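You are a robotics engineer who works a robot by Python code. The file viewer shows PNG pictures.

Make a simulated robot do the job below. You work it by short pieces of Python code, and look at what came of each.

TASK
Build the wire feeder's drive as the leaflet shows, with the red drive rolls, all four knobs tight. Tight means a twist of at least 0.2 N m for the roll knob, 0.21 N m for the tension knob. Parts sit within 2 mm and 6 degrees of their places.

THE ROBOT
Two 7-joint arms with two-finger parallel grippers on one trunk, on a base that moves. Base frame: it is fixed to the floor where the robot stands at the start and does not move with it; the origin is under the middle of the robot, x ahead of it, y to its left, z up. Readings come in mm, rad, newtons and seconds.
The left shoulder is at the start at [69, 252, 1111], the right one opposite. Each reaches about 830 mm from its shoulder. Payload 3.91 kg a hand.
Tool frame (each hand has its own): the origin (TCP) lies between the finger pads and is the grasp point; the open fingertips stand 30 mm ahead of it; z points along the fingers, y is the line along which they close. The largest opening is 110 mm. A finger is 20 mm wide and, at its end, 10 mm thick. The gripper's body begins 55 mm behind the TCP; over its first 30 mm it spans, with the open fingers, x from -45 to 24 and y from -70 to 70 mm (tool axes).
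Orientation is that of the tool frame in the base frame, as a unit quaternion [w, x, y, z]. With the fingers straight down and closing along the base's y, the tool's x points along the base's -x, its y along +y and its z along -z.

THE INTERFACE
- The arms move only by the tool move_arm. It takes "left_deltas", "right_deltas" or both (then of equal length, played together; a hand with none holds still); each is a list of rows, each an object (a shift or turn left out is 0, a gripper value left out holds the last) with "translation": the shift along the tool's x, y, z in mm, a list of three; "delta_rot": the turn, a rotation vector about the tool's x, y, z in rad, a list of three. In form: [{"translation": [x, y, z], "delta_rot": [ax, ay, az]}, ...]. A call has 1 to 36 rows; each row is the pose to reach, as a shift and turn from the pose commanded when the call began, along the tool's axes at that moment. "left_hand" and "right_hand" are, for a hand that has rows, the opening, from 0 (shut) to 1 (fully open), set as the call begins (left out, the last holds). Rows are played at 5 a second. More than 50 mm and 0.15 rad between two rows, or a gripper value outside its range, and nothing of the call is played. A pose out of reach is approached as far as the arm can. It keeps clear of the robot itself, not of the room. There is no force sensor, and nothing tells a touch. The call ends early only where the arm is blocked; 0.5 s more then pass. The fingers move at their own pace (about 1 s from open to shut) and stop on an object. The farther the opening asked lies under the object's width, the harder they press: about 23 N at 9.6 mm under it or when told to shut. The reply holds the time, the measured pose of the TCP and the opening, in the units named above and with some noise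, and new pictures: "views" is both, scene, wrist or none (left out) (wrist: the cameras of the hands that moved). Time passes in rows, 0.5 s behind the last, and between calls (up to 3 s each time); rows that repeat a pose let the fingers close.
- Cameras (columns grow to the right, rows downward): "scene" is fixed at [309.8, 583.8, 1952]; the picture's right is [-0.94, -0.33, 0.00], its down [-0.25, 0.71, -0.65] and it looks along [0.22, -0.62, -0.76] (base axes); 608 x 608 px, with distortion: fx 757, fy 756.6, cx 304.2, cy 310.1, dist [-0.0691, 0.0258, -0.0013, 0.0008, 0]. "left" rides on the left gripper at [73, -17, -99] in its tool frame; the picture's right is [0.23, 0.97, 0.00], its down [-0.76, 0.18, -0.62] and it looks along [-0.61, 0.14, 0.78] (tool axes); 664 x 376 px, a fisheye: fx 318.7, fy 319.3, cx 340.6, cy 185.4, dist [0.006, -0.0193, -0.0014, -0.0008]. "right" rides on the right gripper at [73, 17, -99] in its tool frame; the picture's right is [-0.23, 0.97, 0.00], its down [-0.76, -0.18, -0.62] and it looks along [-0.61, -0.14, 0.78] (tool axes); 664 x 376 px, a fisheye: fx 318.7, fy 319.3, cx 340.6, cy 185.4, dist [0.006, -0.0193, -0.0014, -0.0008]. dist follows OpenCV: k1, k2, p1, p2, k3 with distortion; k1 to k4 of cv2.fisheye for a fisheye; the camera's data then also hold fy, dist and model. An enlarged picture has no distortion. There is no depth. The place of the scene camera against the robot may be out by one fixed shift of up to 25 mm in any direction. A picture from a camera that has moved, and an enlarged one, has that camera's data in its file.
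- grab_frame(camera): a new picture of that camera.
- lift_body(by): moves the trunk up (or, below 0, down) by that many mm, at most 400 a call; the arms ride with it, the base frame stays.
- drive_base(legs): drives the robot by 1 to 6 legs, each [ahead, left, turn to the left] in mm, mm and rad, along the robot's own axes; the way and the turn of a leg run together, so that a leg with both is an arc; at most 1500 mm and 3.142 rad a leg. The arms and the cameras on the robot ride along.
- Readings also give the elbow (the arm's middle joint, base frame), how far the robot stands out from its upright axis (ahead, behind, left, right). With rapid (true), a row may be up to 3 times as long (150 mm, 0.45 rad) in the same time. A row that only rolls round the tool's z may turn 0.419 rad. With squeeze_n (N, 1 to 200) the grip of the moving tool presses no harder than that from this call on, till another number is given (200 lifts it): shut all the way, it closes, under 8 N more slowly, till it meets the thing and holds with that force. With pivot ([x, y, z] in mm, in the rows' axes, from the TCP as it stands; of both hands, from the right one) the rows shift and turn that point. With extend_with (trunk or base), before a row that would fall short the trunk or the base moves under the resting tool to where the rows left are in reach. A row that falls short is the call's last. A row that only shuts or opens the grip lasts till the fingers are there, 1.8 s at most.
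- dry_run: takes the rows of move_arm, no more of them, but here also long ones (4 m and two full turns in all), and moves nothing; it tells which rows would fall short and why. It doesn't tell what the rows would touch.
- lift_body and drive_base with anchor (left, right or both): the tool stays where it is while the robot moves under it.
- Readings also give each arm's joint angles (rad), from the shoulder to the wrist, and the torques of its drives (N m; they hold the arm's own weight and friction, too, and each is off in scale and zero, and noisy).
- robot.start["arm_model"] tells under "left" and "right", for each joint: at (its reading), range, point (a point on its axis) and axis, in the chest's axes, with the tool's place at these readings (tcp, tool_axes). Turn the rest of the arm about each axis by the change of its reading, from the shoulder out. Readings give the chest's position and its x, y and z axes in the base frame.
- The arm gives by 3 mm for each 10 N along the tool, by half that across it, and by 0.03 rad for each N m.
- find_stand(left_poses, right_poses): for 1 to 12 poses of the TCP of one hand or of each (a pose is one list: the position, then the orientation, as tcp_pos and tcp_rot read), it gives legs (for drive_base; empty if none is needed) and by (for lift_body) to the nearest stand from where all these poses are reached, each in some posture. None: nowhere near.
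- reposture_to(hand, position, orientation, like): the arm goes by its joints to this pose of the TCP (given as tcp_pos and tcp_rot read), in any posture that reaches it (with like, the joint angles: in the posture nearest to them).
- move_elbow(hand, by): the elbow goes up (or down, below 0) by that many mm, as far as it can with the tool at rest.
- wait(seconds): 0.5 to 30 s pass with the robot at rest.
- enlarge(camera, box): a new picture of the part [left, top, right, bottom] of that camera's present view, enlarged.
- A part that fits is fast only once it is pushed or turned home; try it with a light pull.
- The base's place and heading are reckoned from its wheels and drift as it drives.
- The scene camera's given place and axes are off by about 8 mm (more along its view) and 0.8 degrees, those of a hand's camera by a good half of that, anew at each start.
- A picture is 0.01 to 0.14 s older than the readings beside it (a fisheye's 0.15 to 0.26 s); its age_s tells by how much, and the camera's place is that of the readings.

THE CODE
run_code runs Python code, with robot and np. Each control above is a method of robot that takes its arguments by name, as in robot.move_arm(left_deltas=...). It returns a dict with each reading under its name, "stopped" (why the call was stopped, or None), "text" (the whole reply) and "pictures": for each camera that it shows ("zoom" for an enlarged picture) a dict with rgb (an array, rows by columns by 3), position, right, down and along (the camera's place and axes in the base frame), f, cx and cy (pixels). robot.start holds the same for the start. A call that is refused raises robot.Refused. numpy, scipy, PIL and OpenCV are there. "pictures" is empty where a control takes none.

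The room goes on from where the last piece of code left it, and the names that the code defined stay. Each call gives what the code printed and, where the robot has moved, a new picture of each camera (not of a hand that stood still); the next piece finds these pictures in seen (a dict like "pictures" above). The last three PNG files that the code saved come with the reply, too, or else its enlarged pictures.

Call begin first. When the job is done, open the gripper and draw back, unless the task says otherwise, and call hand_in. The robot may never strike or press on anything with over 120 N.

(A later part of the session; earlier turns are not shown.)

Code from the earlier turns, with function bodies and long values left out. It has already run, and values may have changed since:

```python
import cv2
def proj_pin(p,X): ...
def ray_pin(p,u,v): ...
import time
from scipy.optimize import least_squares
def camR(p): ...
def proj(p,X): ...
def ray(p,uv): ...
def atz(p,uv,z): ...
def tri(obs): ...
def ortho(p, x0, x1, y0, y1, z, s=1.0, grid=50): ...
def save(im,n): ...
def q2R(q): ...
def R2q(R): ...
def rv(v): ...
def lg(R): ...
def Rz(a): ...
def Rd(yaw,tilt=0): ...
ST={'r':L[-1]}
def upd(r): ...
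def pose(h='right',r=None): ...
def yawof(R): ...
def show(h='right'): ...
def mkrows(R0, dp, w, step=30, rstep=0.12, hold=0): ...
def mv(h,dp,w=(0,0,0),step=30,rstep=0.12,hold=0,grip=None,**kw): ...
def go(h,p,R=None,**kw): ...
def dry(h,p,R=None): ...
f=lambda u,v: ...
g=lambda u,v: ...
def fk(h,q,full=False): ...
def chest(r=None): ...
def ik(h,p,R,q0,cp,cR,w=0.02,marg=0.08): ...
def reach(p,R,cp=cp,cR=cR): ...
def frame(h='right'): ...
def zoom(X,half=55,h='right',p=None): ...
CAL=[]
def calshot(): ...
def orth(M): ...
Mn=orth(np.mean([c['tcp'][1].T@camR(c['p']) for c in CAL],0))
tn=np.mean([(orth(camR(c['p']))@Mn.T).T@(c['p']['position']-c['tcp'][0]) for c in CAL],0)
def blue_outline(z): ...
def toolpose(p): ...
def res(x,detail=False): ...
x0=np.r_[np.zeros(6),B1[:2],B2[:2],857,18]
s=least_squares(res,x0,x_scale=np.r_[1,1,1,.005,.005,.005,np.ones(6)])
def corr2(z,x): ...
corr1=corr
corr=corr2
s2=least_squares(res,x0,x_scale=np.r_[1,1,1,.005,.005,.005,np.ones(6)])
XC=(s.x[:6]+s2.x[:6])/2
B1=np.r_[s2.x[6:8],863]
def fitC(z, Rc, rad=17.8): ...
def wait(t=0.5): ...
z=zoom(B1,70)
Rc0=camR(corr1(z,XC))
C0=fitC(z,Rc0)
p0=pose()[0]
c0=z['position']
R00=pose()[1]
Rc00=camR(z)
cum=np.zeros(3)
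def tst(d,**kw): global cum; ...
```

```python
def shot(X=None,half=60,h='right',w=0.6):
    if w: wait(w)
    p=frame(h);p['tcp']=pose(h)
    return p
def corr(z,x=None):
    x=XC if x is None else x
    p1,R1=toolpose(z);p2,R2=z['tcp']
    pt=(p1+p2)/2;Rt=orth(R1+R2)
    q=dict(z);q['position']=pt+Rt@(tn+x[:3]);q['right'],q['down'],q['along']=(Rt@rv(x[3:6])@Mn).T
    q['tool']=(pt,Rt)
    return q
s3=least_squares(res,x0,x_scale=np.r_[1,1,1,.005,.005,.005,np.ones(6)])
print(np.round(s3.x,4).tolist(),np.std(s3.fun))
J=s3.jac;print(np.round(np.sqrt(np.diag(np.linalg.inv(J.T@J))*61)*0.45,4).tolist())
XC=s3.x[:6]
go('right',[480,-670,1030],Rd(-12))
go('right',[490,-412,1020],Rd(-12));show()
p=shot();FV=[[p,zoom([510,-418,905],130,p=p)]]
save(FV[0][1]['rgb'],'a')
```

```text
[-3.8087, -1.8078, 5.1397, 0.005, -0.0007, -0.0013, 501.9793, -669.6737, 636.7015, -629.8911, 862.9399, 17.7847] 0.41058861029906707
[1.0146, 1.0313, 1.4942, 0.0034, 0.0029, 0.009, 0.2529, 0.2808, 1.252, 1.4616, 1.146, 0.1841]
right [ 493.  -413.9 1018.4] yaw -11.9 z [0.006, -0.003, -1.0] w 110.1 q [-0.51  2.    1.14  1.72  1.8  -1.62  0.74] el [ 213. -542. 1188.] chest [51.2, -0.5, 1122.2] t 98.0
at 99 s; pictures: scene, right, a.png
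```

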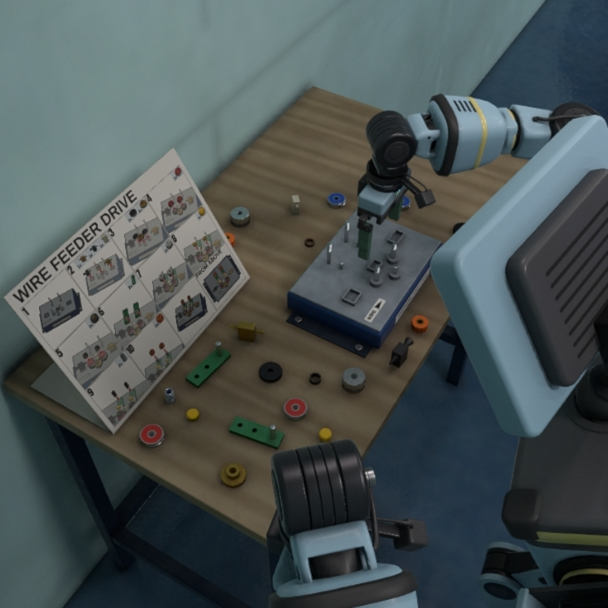

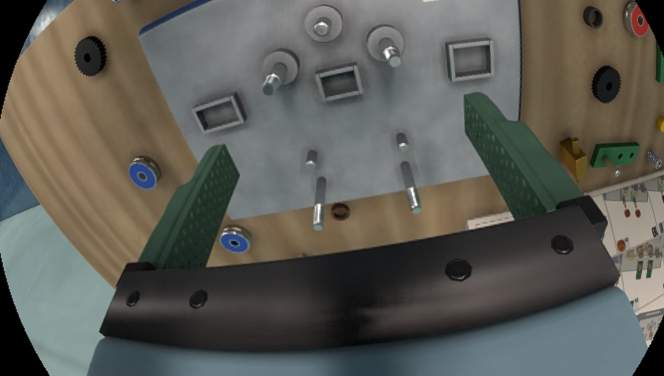

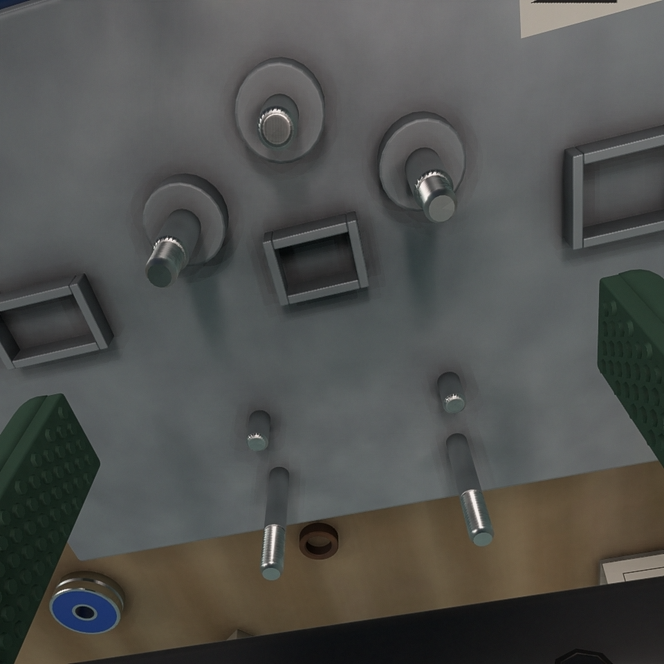

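```python
FC=np.array([502,-415,903.]);FY=-11.0
def F2B(X): return FC+np.asarray(X,float)@Rz(np.radians(FY)).T
def fshot(pts=((-15,0,10),(0,95,0),(0,-95,0),(75,0,30)),half=65):
    p=shot();o=[p]
    for X in pts:
        u,v=proj(p,F2B(X))
        if 40<u<620 and 10<v<250: o.append(zoom(F2B(X),half,p=p))
    return o
FV=[fshot()]
for p_,yw,tl in [([430,-400,980],-12,0),([460,-450,1010],40,0),([500,-450,1010],78,0),([520,-440,1020],125,0),([480,-420,1050],30,0),([470,-370,1010],-60,0),([505,-385,1010],-102,0),([530,-400,1020],-130,0),([460,-400,1020],-70,10),([470,-410,990],-12,-15),([440,-400,1040],-12,10),([520,-420,1020],-12,0)]:
    r=go('right',p_,Rd(yw,tl),rstep=0.14);show()
    if r['stopped']: break
    FV.append(fshot())
save(np.hstack([FV[1][1]['rgb'],FV[3][1]['rgb']]),'a')
save(np.hstack([FV[1][4]['rgb'],FV[7][1]['rgb']]),'b')
print([len(f) for f in FV])
```

```text
right [ 429.5 -399.1  983.6] yaw -12.1 z [-0.006, 0.003, -1.0] w 110.1 q [-0.49  1.84  1.11  2.01  1.75 -1.6   0.88] el [ 170. -567. 1158.] chest [52.2, 0.7, 1118.9] t 100.3
right [ 459.5 -448.8 1009. ] yaw 39.8 z [0.003, -0.003, -1.0] w 110.1 q [-0.44  1.86  1.1   1.8   1.76 -1.66 -0.21] el [ 175. -565. 1165.] chest [52.3, 0.7, 1118.9] t 102.7
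right [ 500.2 -451.4 1009.8] yaw 78.1 z [-0.003, -0.003, -1.0] w 110.1 q [-0.56  1.96  1.17  1.63  1.76 -1.63 -0.94] el [ 207. -549. 1175.] chest [51.0, 0.0, 1122.3] t 104.7
right [ 519.7 -438.8 1018.2] yaw 125.0 z [-0.003, -0.001, -1.0] w 110.1 q [-0.6   2.04  1.22  1.55  1.78 -1.65 -1.76] el [ 231. -540. 1182.] chest [52.0, -0.1, 1123.0] t 106.9
right [ 480. -421. 1051.] yaw 30.1 z [0.009, -0.002, -1.0] w 110.1 q [-0.42  1.97  1.14  1.73  1.83 -1.7   0.  ] el [ 204. -545. 1191.] chest [51.0, 0.1, 1118.5] t 110.3
right [ 469.5 -368.3 1012.6] yaw -60.3 z [-0.007, 0.004, -1.0] w 110.1 q [-0.45  2.02  1.07  1.87  1.84 -1.56  1.73] el [ 213. -538. 1199.] chest [50.9, 1.1, 1121.9] t 113.6
right [ 505.3 -386.3 1007.2] yaw -102.1 z [0.002, -0.006, -1.0] w 110.1 q [-0.46  2.09  1.02  1.72  1.84 -1.52  2.36] el [ 232. -528. 1208.] chest [51.0, 1.0, 1121.8] t 115.7
right [ 529.4 -400.1 1020.7] yaw -130.4 z [0.001, 0.003, -1.0] w 110.1 q [-0.46  2.14  1.    1.58  1.89 -1.53  2.76] el [ 243. -518. 1214.] chest [51.8, -0.4, 1121.7] t 117.6
right [ 459.9 -399.4 1019.8] yaw -69.8 z [-0.062, 0.158, -0.985] w 110.1 q [-0.45  1.92  1.09  1.78  1.96 -1.6   1.74] el [ 190. -556. 1183.] chest [51.3, 0.3, 1122.8] t 120.2
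right [ 469.1 -410.9  989.1] yaw -11.9 z [0.253, -0.046, -0.966] w 110.1 q [-0.4   1.82  1.03  2.03  1.56 -1.43  0.89] el [ 163. -567. 1158.] chest [51.8, 0.5, 1117.4] t 122.8
right [ 440.4 -396.5 1040.8] yaw -12.0 z [-0.165, 0.033, -0.986] w 110.1 q [-0.39  1.98  1.09  1.8   1.97 -1.78  0.81] el [ 202. -548. 1194.] chest [51.7, 0.5, 1117.7] t 124.6
right [ 519.6 -421.5 1019.6] yaw -12.1 z [-0.006, 0.001, -1.0] w 110.1 q [-0.51  2.08  1.1   1.58  1.83 -1.6   0.66] el [ 234. -530. 1193.] chest [53.0, 0.5, 1118.8] t 126.2
Traceback (most recent call last):
  File "code21", line 16, in <module>
    save(np.hstack([FV[1][4]['rgb'],FV[7][1]['rgb']]),'b')
                    ~~~~~^^^
IndexError: list index out of range
at 127 s; pictures: scene, right, a.png
```

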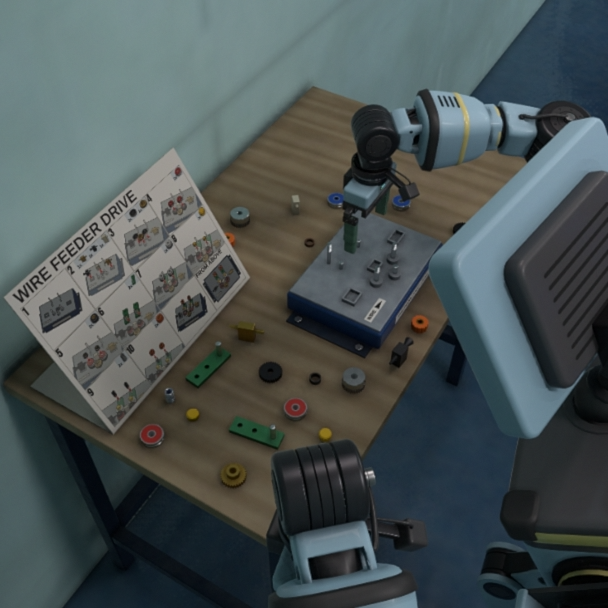

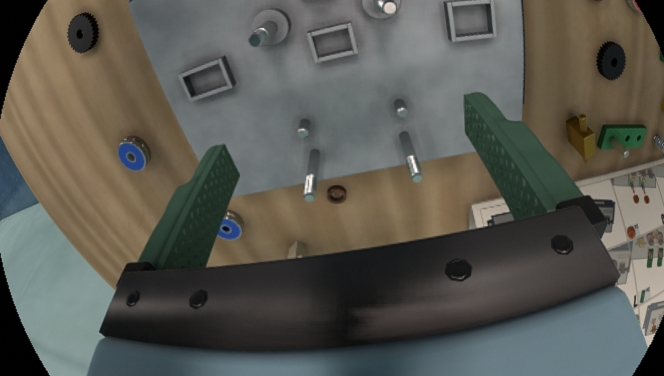

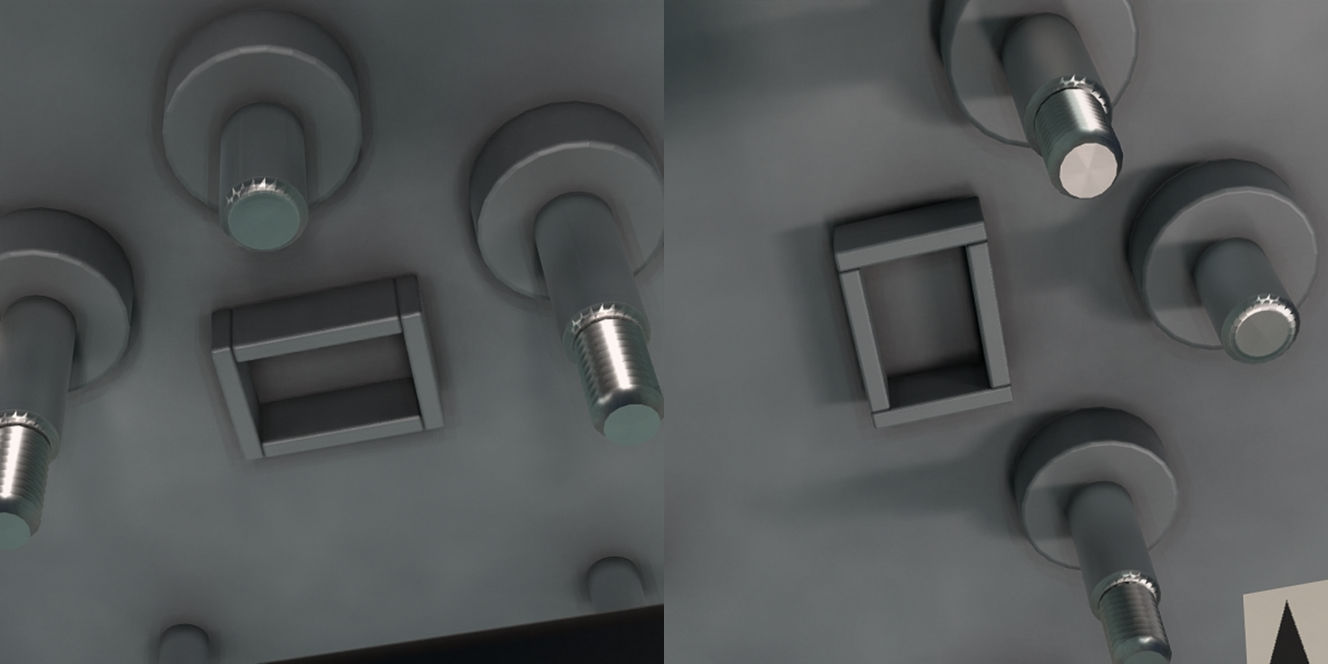

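```python
A=corr(FV[1][1]);B=corr(FV[3][1])
cs=[tri([(A,a_),(B,b_)]) for a_,b_ in [((213,350),(320,224)),((421,313),(348,401)),((442,427),(212,428)),((248,459),(173,254))]]
for c in cs: print(c)
c=np.array([c[0] for c in cs]);print(c.mean(0),np.linalg.norm(c[1]-c[0]),np.linalg.norm(c[2]-c[1]))
print('tip',tri([(A,(264,219)),(B,(600,330))]))
print('base',tri([(A,(231,309)),(B,(326,228))]))
def orthoF(p,x0,x1,y0,y1,z,s=3.0,grid=10,T=None,col=(0,255,255)):
    T=T or F2B
    xs=np.arange(x1,x0,-1/s);ys=np.arange(y1,y0,-1/s)
    X=np.stack([xs[:,None]+0*ys[None],ys[None]+0*xs[:,None],z+0*xs[:,None]*ys[None]],-1)
    uv=proj(p,T(X)).astype(np.float32)
    im=cv2.remap(p['rgb'],uv[...,0],uv[...,1],cv2.INTER_CUBIC)
    if grid:
        lab=grid*(2 if grid*s<32 else 1)
        for x in np.arange(np.ceil(x0/grid)*grid,x1,grid):
            v=int(round((x1-x)*s))
            if x%lab==0: cv2.putText(im,str(int(x)),(1,v+4),0,0.35,(255,255,0),1)
            for y in np.arange(np.ceil(y0/grid)*grid,y1,grid):
                u=int(round((y1-y)*s));im[v:v+2,u:u+2]=col
        for y in np.arange(np.ceil(y0/grid)*grid,y1,grid):
            u=int(round((y1-y)*s))
            if y%lab==0: cv2.putText(im,str(int(y)),(u-10,12),0,0.35,(255,255,0),1)
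    return im
FC=c.mean(0)-[0,0,8]
save(np.vstack([orthoF(corr(FV[11][0]),-100,130,-160,160,0),orthoF(corr(FV[0][0]),-100,130,-160,160,0)]),'a')
```

```text
(array([ 482.79, -429.22,  912.73]), [0.42, 0.42])
(array([ 488.59, -401.74,  912.67]), [0.51, 0.51])
(array([ 508.25, -406.1 ,  913.08]), [0.47, 0.47])
(array([ 502.63, -433.38,  912.66]), [0.62, 0.62])
[ 495.57 -417.61  912.79] 28.09511510177005 20.14525053068802
tip (array([ 454.48, -409.34,  931.63]), [0.66, 0.66])
base (array([ 482.25, -425.88,  906.57]), [0.08, 0.08])
at 127 s; pictures: a.png
```

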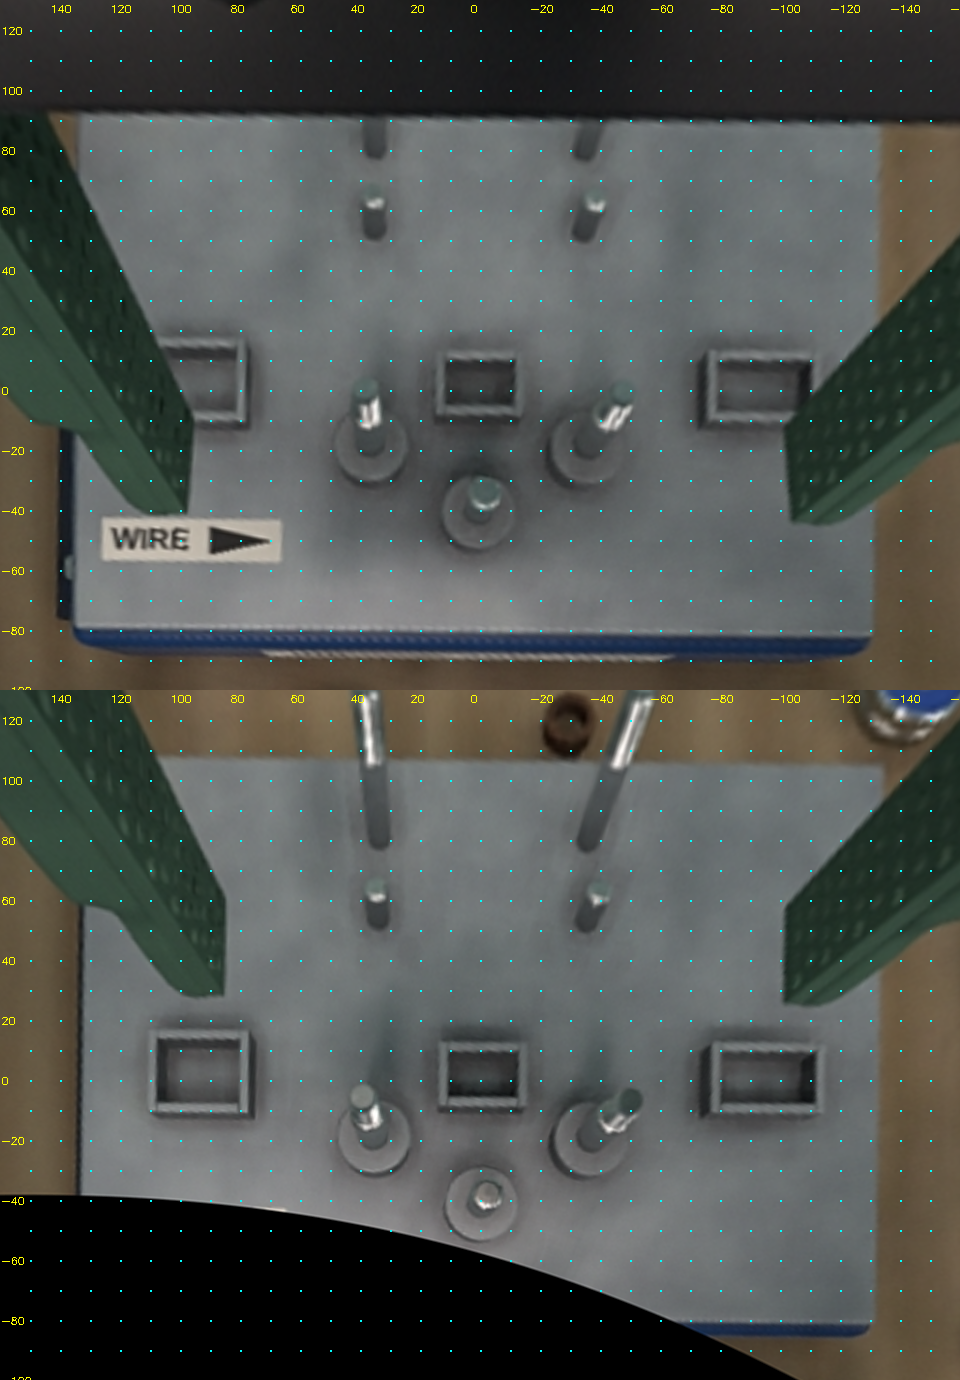

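```python
TH=dict(px0=-81,px1=107,py=132.5,lx0=-56.5,lx1=-42.5,ly0=66.5,ly1=126.5,ay0=69,ay1=90.5,aw=4.8,
 hp=7,cx=10,cy=14,wall=3,Ly=90,Lx_=13,Ly_=16,Ry=-91,Rx_=11,Ry_=18,
 rb=12,hb=8,sx=-21,sy=35.5,bx=-42,rs=5,h1=33,rt=4,h2=46,hb2=26,rtip=2.8,rtipb=4,pvx=54,stx=81,rp=4,hpv=14,hst=55)
TH={k:float(v) for k,v in TH.items()}
def seg(a,b,n,m=0.12):
    a=np.array(a,float);b=np.array(b,float);t=np.linspace(m,1-m,n)[:,None]
    return a+t*(b-a),np.tile((b-a)/np.linalg.norm(b-a),(n,1))
def circ(c,r,n,a0=0,a1=2*np.pi):
    a=a0+(np.arange(n)+.5)*(a1-a0)/n
    return np.array(c,float)+r*np.c_[np.cos(a),np.sin(a),0*a],np.c_[-np.sin(a),np.cos(a),0*a]
def rect(cx,cy,hx,hy,z,n,m=0.12):
    c=[(cx-hx,cy-hy,z),(cx+hx,cy-hy,z),(cx+hx,cy+hy,z),(cx-hx,cy+hy,z)]
    return [seg(c[i],c[(i+1)%4],n,m) for i in range(4)]
def sil(c,r,z0,z1,C,n):
    d=C[:2]-np.array(c[:2]);a=np.arctan2(d[1],d[0]);b=np.arccos(min(1,r/np.linalg.norm(d)))
    return [seg((c[0]+r*np.cos(a+s*b),c[1]+r*np.sin(a+s*b),z0),(c[0]+r*np.cos(a+s*b),c[1]+r*np.sin(a+s*b),z1),n) for s in (1,-1)]
def model(t,C):
    E=rect((t['px0']+t['px1'])/2,0,(t['px1']-t['px0'])/2,t['py'],0,30,0.04)
    E+=rect((t['lx0']+t['lx1'])/2,(t['ly0']+t['ly1'])/2,(t['lx1']-t['lx0'])/2,(t['ly1']-t['ly0'])/2,0,10)
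    m=(t['lx0']+t['lx1'])/2
    E+=[seg((m-t['aw'],t['ay1'],0),(m+t['aw'],t['ay1'],0),5,.2),seg((m-t['aw'],t['ay1'],0),(m,t['ay0'],0),6,.25),seg((m+t['aw'],t['ay1'],0),(m,t['ay0'],0),6,.25)]
    for y,hx,hy in ((0,t['cx'],t['cy']),(t['Ly'],t['Lx_'],t['Ly_']),(t['Ry'],t['Rx_'],t['Ry_'])):
        E+=rect(0,y,hx,hy,t['hp'],6)+rect(0,y,hx-t['wall'],hy-t['wall'],t['hp'],6)
    for x,y in ((t['sx'],t['sy']),(t['sx'],-t['sy']),(t['bx'],0)):
        E.append(circ((x,y,t['hb']),t['rb'],24))
        if y: E+=sil((x,y),t['rs'],t['hb']+2,t['h1']-2,C,5)+sil((x,y),t['rt'],t['h1']+1,t['h2']-2,C,4)+[circ((x,y,t['h2']),t['rtip'],12)]
        else: E+=sil((x,y),t['rs'],t['hb']+2,t['hb2']-2,C,5)+[circ((x,y,t['hb2']),t['rtipb'],12)]
    for y in (t['sy'],-t['sy']):
        E+=sil((t['pvx'],y),t['rp'],1,t['hpv']-2,C,4)+[circ((t['pvx'],y,t['hpv']),t['rtip'],10)]
        E+=sil((t['stx'],y),t['rp'],1,t['hst']-2,C,12)+[circ((t['stx'],y,t['hst']),t['rtip'],10)]
    return np.vstack([e[0] for e in E]),np.vstack([e[1] for e in E])
def inF(p,FC_=None,FY_=None):
    FC_=FC if FC_ is None else FC_;R=Rz(np.radians(FY if FY_ is None else FY_))
    q=dict(p);q['position']=R.T@(p['position']-FC_);q['right'],q['down'],q['along']=(R.T@camR(p)).T
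    return q
def draw(p,P,col=(255,0,0),im=None,rad=1):
    im=p['rgb'].copy() if im is None else im
    ok=(P-p['position'])@p['along']>5
    for u,v in proj(p,P[ok]):
        if abs(u)<3000 and abs(v)<3000: cv2.circle(im,(int(u*16),int(v*16)),int(rad*16),col,-1,cv2.LINE_AA,4)
    return im
def bright(im,g=None):
    g=g or min(2.5,200/np.percentile(im,97));return np.clip(im*float(g),0,255).astype(np.uint8)
FY=-11.7;FC=np.array([495.6,-417.6,905.8])
ims=[]
for z in (FV[1][1],FV[3][1],FV[12][-1],FV[6][-1]):
    q=inF(corr(z));ims.append(draw(q,model(TH,q['position'])[0],im=bright(q['rgb'])))
save(np.vstack([np.hstack(ims[:2]),np.hstack(ims[2:])]),'a')
```

```text
at 127 s; pictures: a.png
```

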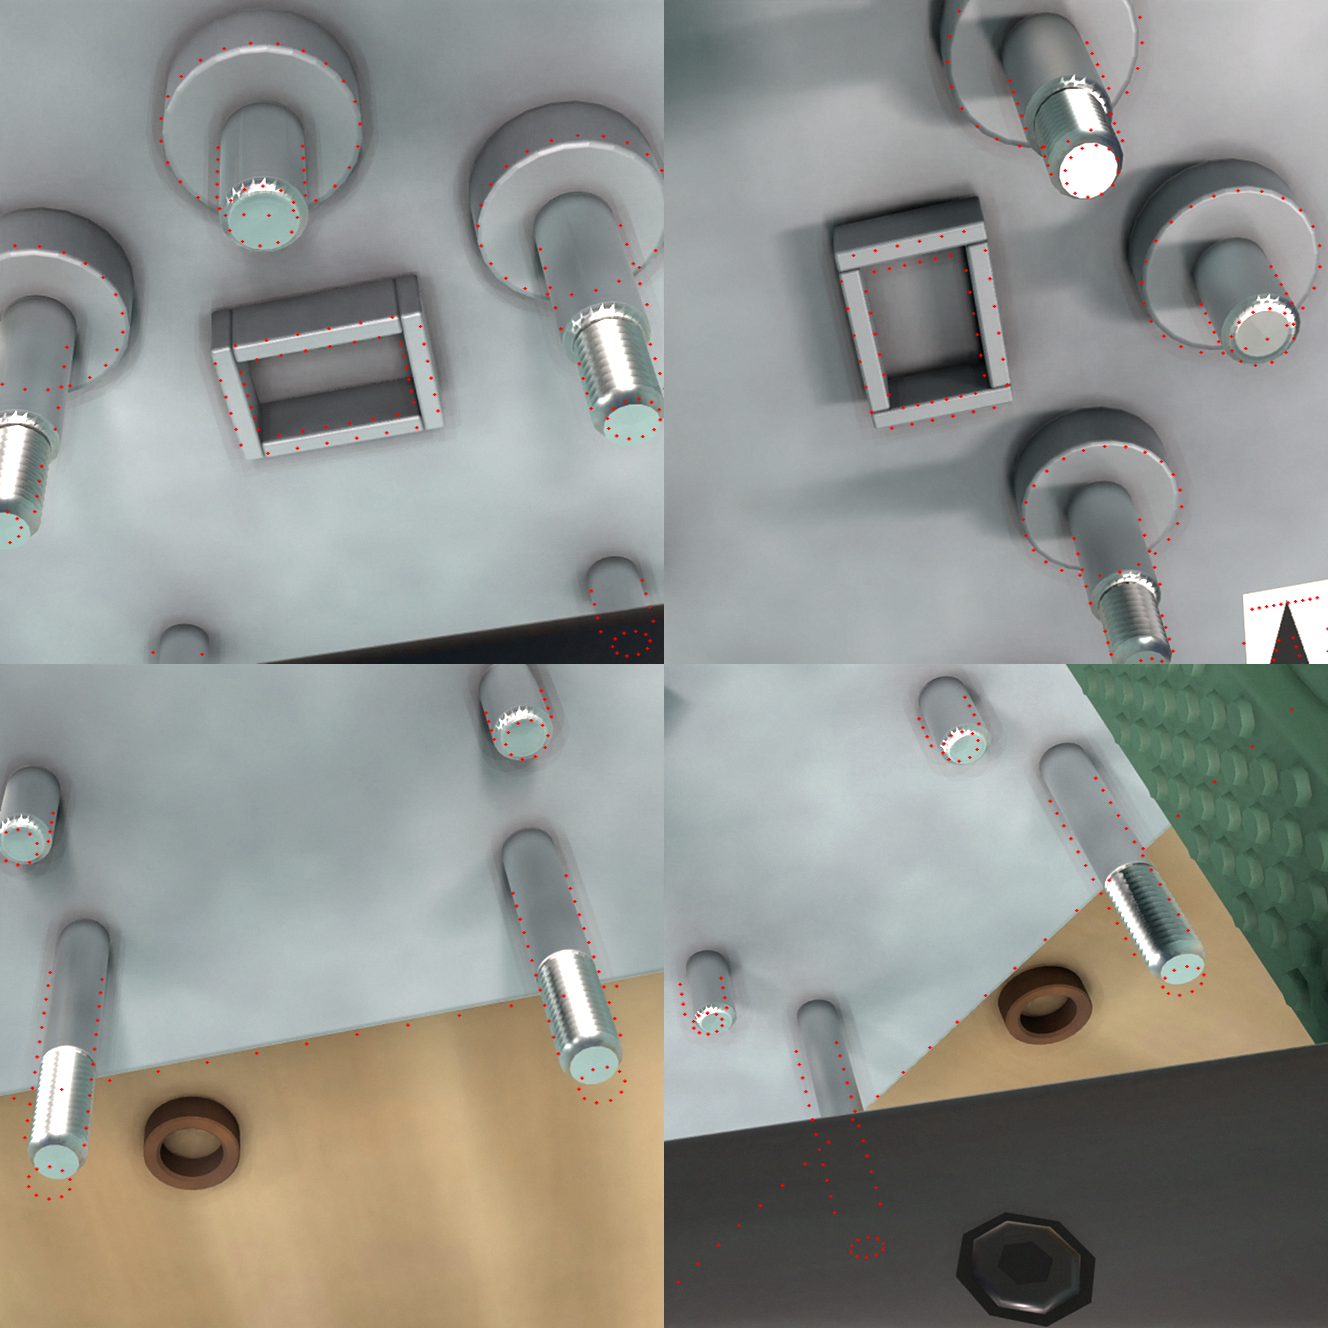

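```python
from scipy.ndimage import map_coordinates
PLACED=[]  # occluders: (x,y,r,z0,z1)
def occluders(t):
    o=[]
    for y in (t['sy'],-t['sy']):
        o+=[(t['sx'],y,t['rs'],0,t['h1']),(t['sx'],y,t['rt'],0,t['h2']-1),(t['sx'],y,t['rb'],0,t['hb']),(t['pvx'],y,t['rp'],0,t['hpv']-1),(t['stx'],y,t['rp'],0,t['hst']-1)]
    return o+[(t['bx'],0,t['rs'],0,t['hb2']-1),(t['bx'],0,t['rb'],0,t['hb'])]
def hidden(P,C,occ,own=0.3,pad=0.8):
    h=np.zeros(len(P),bool);D=C-P
    for x,y,r_,z0,z1 in occ:
        ta=np.clip((z0-P[:,2])/D[:,2],0,1);tb=np.clip((z1-P[:,2])/D[:,2],0,1)
        q=P[:,:2]-[x,y];t=np.clip(-(q*D[:,:2]).sum(1)/(D[:,:2]**2).sum(1),ta,tb)
        d=np.linalg.norm(q+t[:,None]*D[:,:2],axis=1)
        on=np.abs(np.linalg.norm(q,axis=1)-r_)<own
        h|=(P[:,2]<z1-0.3)&(d<np.where(on,r_-0.4,r_+pad))
    return h
def gmask(p):
    im=cv2.GaussianBlur(p['rgb'].astype(np.float32),(0,0),1)
    m=((im[...,1]>1.22*im[...,0])&(im[...,1]>1.08*im[...,2])&(im[...,1]<150)).astype(np.uint8)
    m=cv2.morphologyEx(m,cv2.MORPH_OPEN,np.ones((5,5),np.uint8))
    cv2.fillPoly(m,[np.array([(0,376),(95,330),(120,266),(210,266),(330,252),(450,228),(580,202),(610,212),(664,300),(664,376)])],1)
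    yy,xx=np.mgrid[:376,:664];m[np.hypot(xx-340.6,yy-185.4)>335]=1
    return cv2.dilate(m,np.ones((9,9),np.uint8))>0
def edges(q,P,T,L,thr=2.0,pol=0):
    # L: search half-width in mm ; returns ok, rays in camera axes
    H,W=q['rgb'].shape[:2]
    if 'fl' not in q: q['fl']=cv2.GaussianBlur(q['rgb'].astype(np.float32),(0,0),0.6 if q.get('model') else 0.9)
    uv=proj(q,P);t=proj(q,P+0.1*T)-uv;t/=np.linalg.norm(t,axis=1,keepdims=True)+1e-9;n=np.c_[-t[:,1],t[:,0]]
    dist=np.linalg.norm(P-q['position'],axis=1)
    Lp=np.maximum(L*q['f']/dist,1.6)
    K=int(min(60,np.ceil(Lp.max()*2)))+2;s_=np.arange(-K,K+1)*0.5
    pts=uv[:,None,None,:]+s_[None,:,None,None]*n[:,None,None,:]+np.arange(-2,3)[None,None,:,None]*t[:,None,None,:]
    pr=np.stack([map_coordinates(q['fl'][...,c],[pts[...,1],pts[...,0]],order=1,mode='nearest').mean(2) for c in range(3)],-1)
    dg=np.gradient(pr,axis=1)*2;g=np.linalg.norm(dg,axis=2)/1.73
    g=cv2.GaussianBlur(g,(5,1),0.8)
    if pol: g=g*(pol*dg.sum(2)>0)
    pk=(g[:,1:-1]>=g[:,:-2])&(g[:,1:-1]>g[:,2:])&(np.abs(s_[1:-1])[None]<=Lp[:,None])
    sc=np.where(pk,np.sqrt(g[:,1:-1])*np.exp(-0.5*(s_[1:-1][None]/(0.8*Lp[:,None]))**2),0)
    i=sc.argmax(1)+1;ar=np.arange(len(P))
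    a,b,c=g[ar,i-1],g[ar,i],g[ar,i+1]
    off=s_[i]+0.25*np.clip((a-c)/np.minimum(a-2*b+c,-1e-6),-1,1)
    m=uv+off[:,None]*n
    ok=(sc.max(1)>0)&(b>thr)&(uv[:,0]>8)&(uv[:,0]<W-9)&(uv[:,1]>8)&(uv[:,1]<H-9)&((P-q['position'])@q['along']>10)
    m[~ok]=[W/2,H/2]
    return ok,ray(q,m)@camR(q)
def setpose(p,C,R):
    q=dict(p);q['position']=C;q['right'],q['down'],q['along']=R.T;return q
def measure_view(V,C,R,t,L,occ=None):
    P,T=model(t,C);f0=setpose(V[0],C,R)
    if 'gm' not in V[0]: V[0]['gm']=gmask(V[0])
    uv=np.round(proj(f0,P)).astype(int)
    vis=(uv[:,0]>=0)&(uv[:,0]<664)&(uv[:,1]>=0)&(uv[:,1]<376)
    vis[vis]=~V[0]['gm'][uv[vis,1],uv[vis,0]]
    vis&=~hidden(P,C,occluders(t)+(occ or []))
    I=[];D=[];Wt=[]
    for j,z in enumerate(V):
        idx=np.where(vis)[0]
        if j==0: idx=idx[idx<177]
        if not len(idx): continue
        q=setpose(z,C,R);ok,d=edges(q,P[idx],T[idx],L,1.2 if j else 3);z['fl']=q['fl']
        I.append(idx[ok]);D.append(d[ok]);Wt.append(np.full(ok.sum(),j))
    return np.concatenate(I),np.vstack(D),np.concatenate(Wt)
def eres(P,T,C,R,D):
    m=np.cross(P-C,T);m/=np.linalg.norm(m,axis=1,keepdims=True)
    return ((D@R.T)*m).sum(1)*180
TH.update(hst=52,px1=106,ly0=65,ly1=125,ay0=68,ay1=89)
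keys=[k for k in TH];NV=len(FV)
TP=[corr(V[0])['tool'] for V in FV]
def unpack(x):
    t=dict(zip(keys,x[:len(keys)]));o=len(keys)
    xc=x[o:o+6];fc=x[o+6:o+9];fy=x[o+9];dv=x[o+10:].reshape(-1,6)
    Rf=Rz(np.radians(fy));cams=[]
    for (pt,Rt),d in zip(TP,dv):
        Rt=rv(d[3:]/1000)@Rt
        cams.append((Rf.T@(pt+d[:3]+Rt@(tn+xc[:3])-fc),Rf.T@Rt@rv(xc[3:]/1000)@Mn))
    return t,xc,fc,fy,dv,cams
xb=np.r_[[TH[k] for k in keys],XC[:3],XC[3:]*1000,FC,FY,np.zeros(6*NV)];xi=xb.copy()
def rob(e,c): return np.sign(e)*c*np.sqrt(np.log1p((e/c)**2))
def bres(x,c):
    t,xc,fc,fy,dv,cams=unpack(x);out=[]
    for (C,R),(I,D,J) in zip(cams,MEAS):
        P,T=model(t,C);out.append(rob(eres(P[I],T[I],C,R,D),c)/0.3)
    out+=[dv[:,:3].ravel()/0.4,dv[:,3:].ravel()/0.9,(x-xi)[:len(keys)]/3,(x-xi)[len(keys):len(keys)+6]/[1,1,1.5,3.4,3,9]]
    return np.concatenate(out)
t0=time.time()
for L_,c_ in ((2.0,0.6),(1.3,0.4),(0.8,0.25),(0.5,0.15)):
    t,xc,fc,fy,dv,cams=unpack(xb)
    MEAS=[measure_view(V,C,R,t,L_) for V,(C,R) in zip(FV,cams)]
    so=least_squares(bres,xb,args=(c_,),max_nfev=4,diff_step=None);xb=so.x
    print(L_,so.cost,sum(len(m[0]) for m in MEAS),time.time()-t0)
    if time.time()-t0>100: break
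t,xc,fc,fy,dv,cams=unpack(xb)
print({k:round(float(v),2) for k,v in t.items()});print(xc,fc,fy);print(dv)
```

```text
2.0 2746.010139102185 6494 46.87716293334961
1.3 1033.6240595872168 6622 95.69845390319824
0.8 634.6269198796725 6602 140.7438304424286
{'px0': -79.44, 'px1': 108.71, 'py': 133.68, 'lx0': -56.79, 'lx1': -42.68, 'ly0': 64.74, 'ly1': 124.69, 'ay0': 67.44, 'ay1': 88.89, 'aw': 4.88, 'hp': 9.72, 'cx': 10.17, 'cy': 14.12, 'wall': 2.68, 'Ly': 88.67, 'Lx_': 13.16, 'Ly_': 16.08, 'Ry': -91.28, 'Rx_': 11.16, 'Ry_': 18.08, 'rb': 11.63, 'hb': 10.6, 'sx': -20.36, 'sy': 34.73, 'bx': -41.55, 'rs': 4.92, 'h1': 33.0, 'rt': 3.88, 'h2': 48.4, 'hb2': 28.87, 'rtip': 2.95, 'rtipb': 3.94, 'pvx': 54.6, 'stx': 81.44, 'rp': 3.89, 'hpv': 17.17, 'hst': 54.71}
[-4.59 -2.15  5.39  4.22  0.06 -0.75] [ 495.23 -417.11  903.42] -11.730539679271859
[[-0.55  0.41  0.37  0.82 -0.42 -0.34]
 [-0.08  0.35 -0.77 -0.36  0.4   1.05]
 [ 0.27  0.4   0.29 -0.92  0.06  1.21]
 [-0.28  0.86 -0.04 -0.32  0.46  0.39]
 [ 0.09 -0.66  0.72 -0.41  0.2   1.05]
 [-0.23 -0.55  0.15 -0.56 -0.07  0.49]
 [ 0.05 -0.56 -0.89 -0.87  0.42 -0.82]
 [-0.28  0.36  0.37 -0.26  0.38 -1.65]
 [ 0.47  0.34 -0.1  -0.42 -0.29 -1.04]
 [-0.06 -0.17 -0.33  0.52 -0.43 -0.54]
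 [ 0.22 -0.14  0.24 -0.75  0.15  1.31]
 [-0.11 -0.88 -0.33  0.28  0.36 -0.15]
 [ 0.49  0.25  0.31 -0.1  -1.2  -1.25]]
at 127 s; pictures: none, as the robot has not moved
```

```python
ims=[]
for k,j in ((1,1),(3,1),(12,-1),(6,0)):
    C,R=cams[k];q=setpose(FV[k][j],C,R);P,T=model(t,C)
    im=draw(q,P[~hidden(P,C,occluders(t))],im=bright(q['rgb']),rad=0.8)
    ims.append(np.pad(im,((0,664-im.shape[0]),(0,0),(0,0))))
save(np.vstack([np.hstack(ims[:2]),np.hstack(ims[2:])]),'a')
for k in range(NV):
    C,R=cams[k];I,D,J=MEAS[k];P,T=model(t,C);e=eres(P[I],T[I],C,R,D)
    print(k,[(int((J==j).sum()),round(float(np.median(np.abs(e[J==j]))),2)) for j in np.unique(J)])
```

```text
0 [(63, 0.21), (171, 0.06), (65, 0.04), (102, 0.03), (113, 0.05)]
1 [(82, 0.14), (155, 0.04), (54, 0.12), (74, 0.05)]
2 [(63, 0.17), (190, 0.05), (113, 0.05), (60, 0.09), (84, 0.09)]
3 [(81, 0.09), (189, 0.06), (112, 0.08), (91, 0.03)]
4 [(108, 0.19), (182, 0.07), (110, 0.11), (106, 0.12), (100, 0.07)]
5 [(117, 0.1), (203, 0.05), (139, 0.09), (91, 0.04), (115, 0.07)]
6 [(80, 0.16), (182, 0.06), (57, 0.1), (122, 0.04), (81, 0.07)]
7 [(76, 0.28), (171, 0.06), (114, 0.05), (85, 0.08)]
8 [(118, 0.17), (176, 0.1), (131, 0.14), (100, 0.05), (83, 0.07)]
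9 [(61, 0.09), (183, 0.07), (95, 0.06), (73, 0.07), (30, 0.05)]
10 [(70, 0.1), (139, 0.07), (73, 0.12), (84, 0.05), (112, 0.05)]
11 [(106, 0.16), (204, 0.06), (112, 0.07), (91, 0.05)]
12 [(60, 0.15), (121, 0.06), (63, 0.08), (108, 0.04), (108, 0.07)]
at 127 s; pictures: a.png
```

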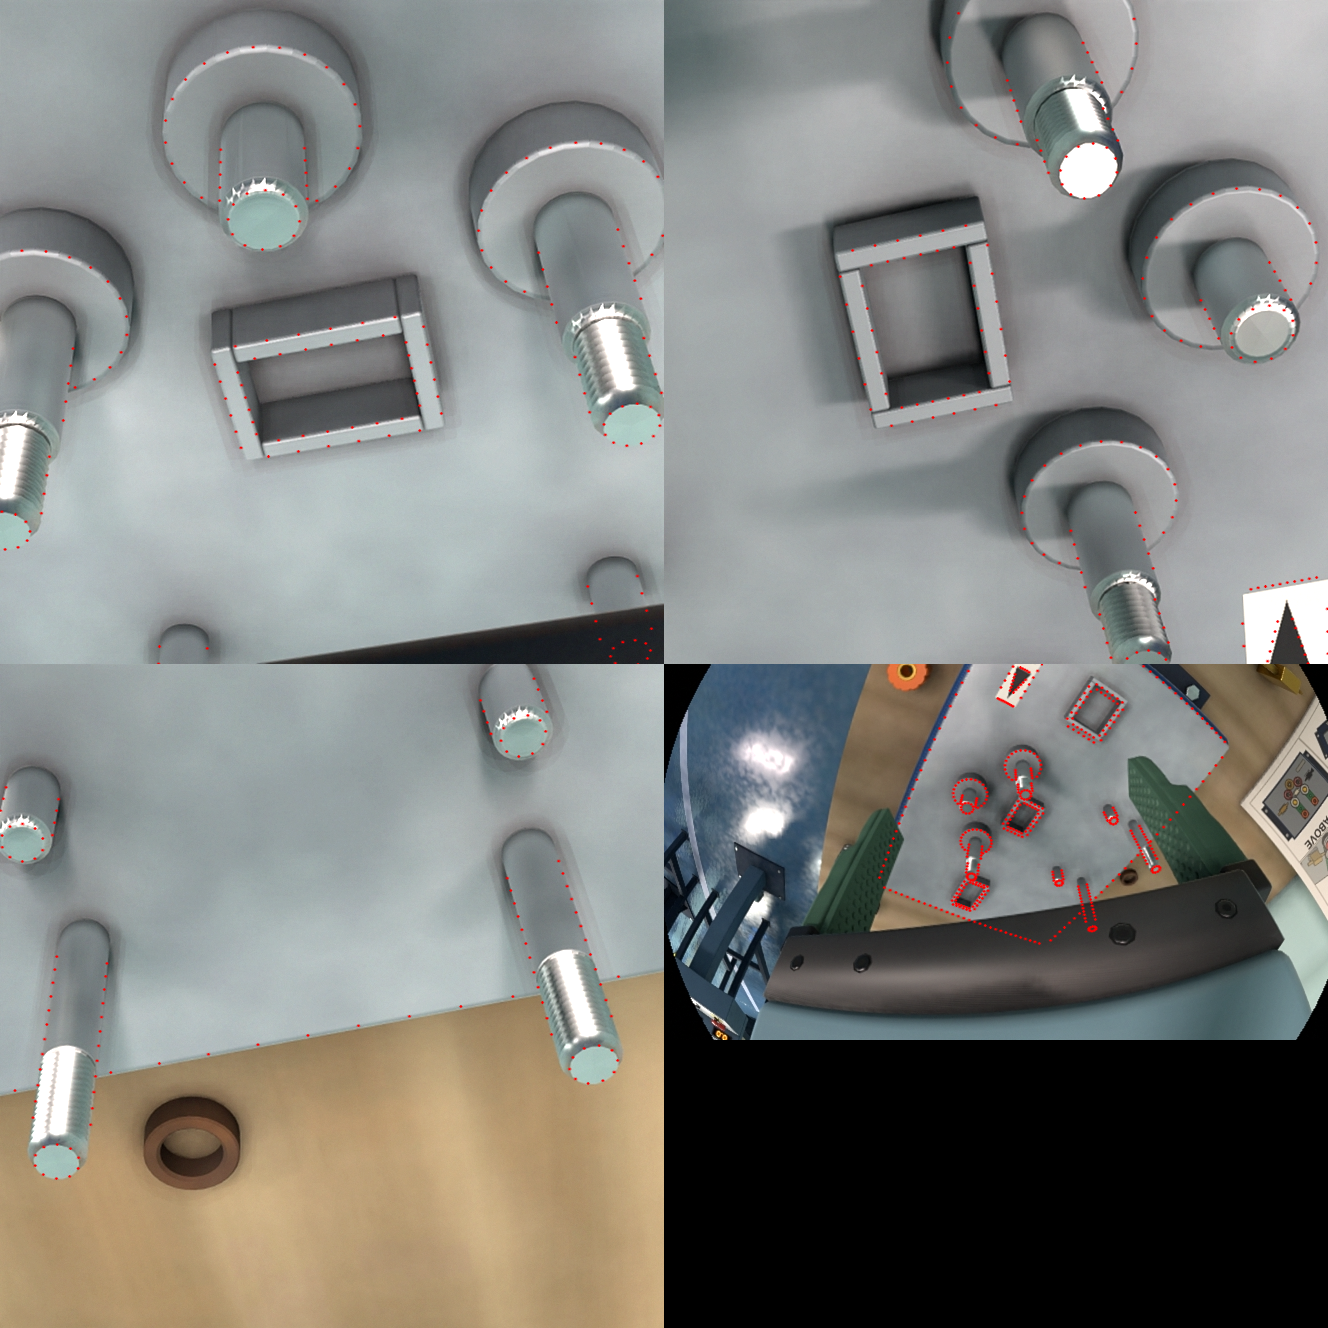

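```python
model0=model
def model(t,C):
    P,T=model0(t,C);P[:120,2]=t['ze'];return P,T
dz=1.8
TH={k:float(v) for k,v in t.items()}
for k in ('hp','hb','h1','h2','hb2','hpv','hst'): TH[k]-=dz
TH['ze']=-dz;TH.update(lx0=-56.8,lx1=-42.8,ly0=65,ly1=125,ay0=67.8,ay1=89)
keys=list(TH)
xb=np.r_[[TH[k] for k in keys],xc,fc+[0,0,dz],fy,dv.ravel()];xi=xb.copy();xi[len(keys):len(keys)+6]=np.r_[XC[:3],XC[3:]*1000]
t0=time.time()
for L_,c_ in ((1.2,0.4),(0.7,0.2),(0.45,0.12)):
    t,xc,fc,fy,dv,cams=unpack(xb)
    MEAS=[measure_view(V,C,R,t,L_) for V,(C,R) in zip(FV,cams)]
    so=least_squares(bres,xb,args=(c_,),max_nfev=5);xb=so.x
    print(L_,so.cost,sum(len(m[0]) for m in MEAS),time.time()-t0)
t,xc,fc,fy,dv,cams=unpack(xb)
print({k:round(float(v),2) for k,v in t.items()});print(xc,fc,fy);print(dv.std(0))
for k in range(NV):
    C,R=cams[k];I,D,J=MEAS[k];P,T=model(t,C);e=eres(P[I],T[I],C,R,D)
    print(k,[(int((J==j).sum()),round(float(np.median(np.abs(e[J==j]))),2)) for j in np.unique(J)])
J=so.jac;print(np.sqrt(np.diag(np.linalg.inv(J.T@J)))[len(keys):len(keys)+10])
```

```text
1.2 828.2985515147552 6580 53.59763860702515
0.7 465.6949934625339 6583 104.12589168548584
0.45 284.3761177793381 6458 162.01642417907715
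{'px0': -79.48, 'px1': 109.32, 'py': 134.24, 'lx0': -56.77, 'lx1': -42.73, 'ly0': 64.7, 'ly1': 124.34, 'ay0': 67.41, 'ay1': 88.57, 'aw': 4.86, 'hp': 8.74, 'cx': 10.18, 'cy': 14.12, 'wall': 2.69, 'Ly': 88.75, 'Lx_': 13.17, 'Ly_': 16.12, 'Ry': -91.3, 'Rx_': 11.16, 'Ry_': 18.09, 'rb': 11.67, 'hb': 9.57, 'sx': -20.34, 'sy': 34.76, 'bx': -41.57, 'rs': 4.93, 'h1': 31.2, 'rt': 3.9, 'h2': 47.55, 'hb2': 27.84, 'rtip': 2.93, 'rtipb': 3.99, 'pvx': 54.65, 'stx': 81.48, 'rp': 3.91, 'hpv': 16.18, 'hst': 53.71, 'ze': -1.89}
[-4.8  -2.    5.4   3.73  1.46  1.27] [ 495.22 -417.07  904.08] -11.854602664537746
[0.29 0.48 0.42 0.52 0.43 0.57]
0 [(63, 0.21), (172, 0.05), (58, 0.06), (103, 0.03), (109, 0.04)]
1 [(82, 0.16), (155, 0.04), (50, 0.06), (74, 0.04)]
2 [(63, 0.04), (189, 0.04), (108, 0.05), (52, 0.06), (84, 0.06)]
3 [(83, 0.24), (184, 0.06), (110, 0.05), (91, 0.02)]
4 [(117, 0.16), (174, 0.06), (111, 0.06), (102, 0.07), (98, 0.04)]
5 [(117, 0.1), (201, 0.05), (124, 0.07), (90, 0.07), (113, 0.06)]
6 [(83, 0.07), (178, 0.06), (53, 0.06), (120, 0.05), (72, 0.08)]
7 [(74, 0.12), (171, 0.05), (111, 0.05), (83, 0.05)]
8 [(119, 0.09), (177, 0.08), (135, 0.06), (100, 0.05), (82, 0.05)]
9 [(60, 0.08), (176, 0.06), (91, 0.05), (71, 0.06), (29, 0.04)]
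10 [(70, 0.09), (138, 0.05), (69, 0.08), (84, 0.07), (99, 0.04)]
11 [(106, 0.24), (199, 0.06), (113, 0.05), (90, 0.04)]
12 [(60, 0.14), (115, 0.05), (42, 0.05), (107, 0.02), (104, 0.07)]
[0.36 0.29 0.93 0.36 0.49 2.44 0.13 0.13 1.09 0.14]
at 127 s; pictures: none, as the robot has not moved
```

```python
TH={k:float(v) for k,v in t.items()};XC=np.r_[xc[:3],xc[3:]/1000];FC=fc.copy();FY=float(fy)
tc=tn+XC[:3];Mc=rv(XC[3:])@Mn
def inT(p): return setpose(p,tc,Mc)
def B2F(X): return (np.asarray(X,float)-FC)@Rz(np.radians(FY))
def grip(w,h='right',n=None):
    a={h+'_deltas':[{}],h+'_hand':float(np.clip(w/110,0,1))}
    if n: a['squeeze_n']=n
    r=upd(robot.move_arm(**a));r=wait(0.6);return r[h+'_gripper_width']
r=go('right',[400,-300,1020],Rd(-12));show()
print(grip(20))
p=shot();z=zoom(pose()[0]+[0,0,-22],60,p=p)
w=ST['r']['right_gripper_width']/2
P=np.vstack([e[0] for e in rect(0,w+5,10,5,30,8,0)+rect(0,-w-5,10,5,30,8,0)+[seg((10,s*w,0),(10,s*w,30),7,0) for s in (1,-1)]])
im1=draw(inT(z),P,im=bright(z['rgb']))
grip(110)
r=go('right',[385,-245,965],Rd(-12));show()
p=shot();z=zoom([405,-240,865],70,p=p);G1=corr(z)
save(np.hstack([im1,bright(z['rgb'])]),'a')
```

```text
right [ 399.9 -301.  1022. ] yaw -12.2 z [-0.002, -0.002, -1.0] w 110.1 q [-0.4   2.01  1.14  2.18  1.9  -1.57  1.2 ] el [ 206. -541. 1204.] chest [52.3, -0.4, 1121.1] t 128.4
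20.3
right [ 386.4 -243.7  965. ] yaw -11.7 z [-0.002, -0.004, -1.0] w 109.9 q [-0.51  2.15  1.1   2.29  1.8  -1.39  1.41] el [ 251. -515. 1204.] chest [51.7, 0.5, 1119.0] t 133.7
at 134 s; pictures: scene, right, a.png
```

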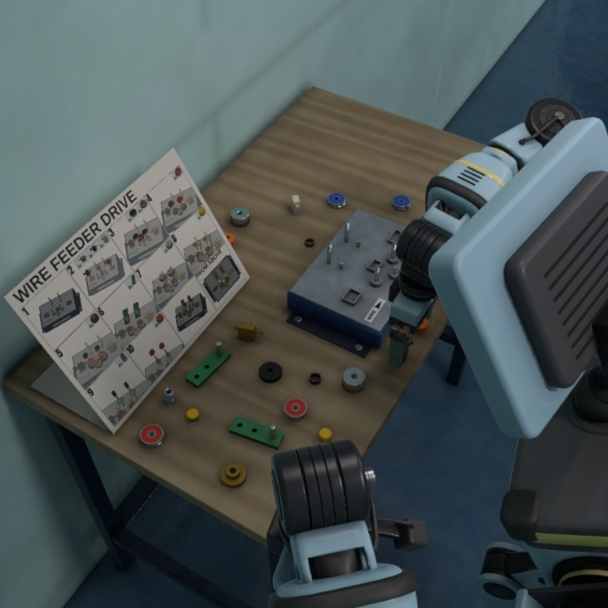

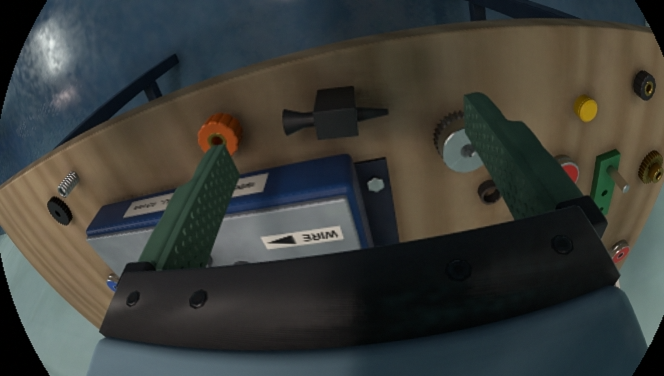

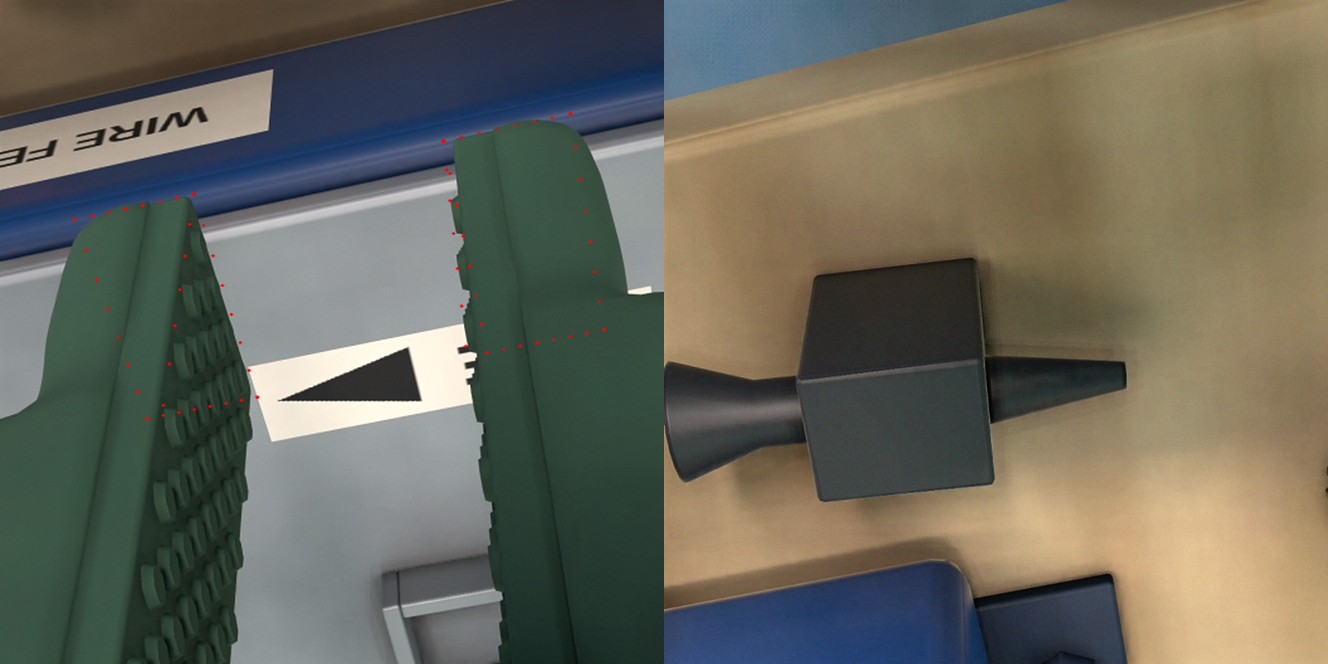

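```python
r=go('right',[380,-400,1070],Rd(-12));show()
r=upd(robot.drive_base(legs=[[-20,84,0],[0,0,0.52]]));print(r['text']);show()
```

```text
right [ 376.6 -401.  1068.6] yaw -12.2 z [-0.002, 0.004, -1.0] w 109.9 q [-0.2   1.76  1.12  2.09  1.91 -1.83  0.93] el [ 140. -576. 1166.] chest [51.7, 0.5, 1119.0] t 136.0
time: 139.0
left_tcp_pos: [162.9, 533.3, 1201.2]
left_tcp_rot: [0.0, -0.257, 0.966, 0.0]
left_gripper_width: 110.0
left_joint angles: [2.808, 1.012, -1.564, 1.894, -0.963, 2.012, -2.117]
left_joint torques: [10.83, -5.27, 6.8, -3.22, 0.0, 0.16, -0.03]
left_elbow: [-87.3, 642.9, 1241.9]
right_tcp_pos: [506.6, -75.7, 1069.1]
right_tcp_rot: [-0.001, -0.153, 0.988, 0.002]
right_gripper_width: 109.9
right_joint angles: [-0.197, 1.765, 1.115, 2.091, 1.909, -1.836, 0.934]
right_joint torques: [7.15, 9.78, 7.01, -2.48, -0.03, 0.13, -0.04]
right_elbow: [382.1, -348.3, 1170.0]
trunk travel left (down, up): [-373.0, 141.0]
robot x, y, heading: [-20.7, 84.9, 0.517]
stands out: [432.0, 300.0, 586.0, 645.0]
chest position: [25.8, 109.1, 1118.2]
chest axes: [[0.7586, 0.4336, -0.4863], [-0.4961, 0.8682, 0.0001], [0.4223, 0.2412, 0.8738]]
right [ 506.6  -75.7 1069.1] yaw 17.6 z [-0.003, 0.004, -1.0] w 109.9 q [-0.2   1.76  1.12  2.09  1.91 -1.84  0.93] el [ 382. -348. 1170.] chest [25.8, 109.1, 1118.2] t 139.0
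at 139 s; pictures: scene, right, left
```

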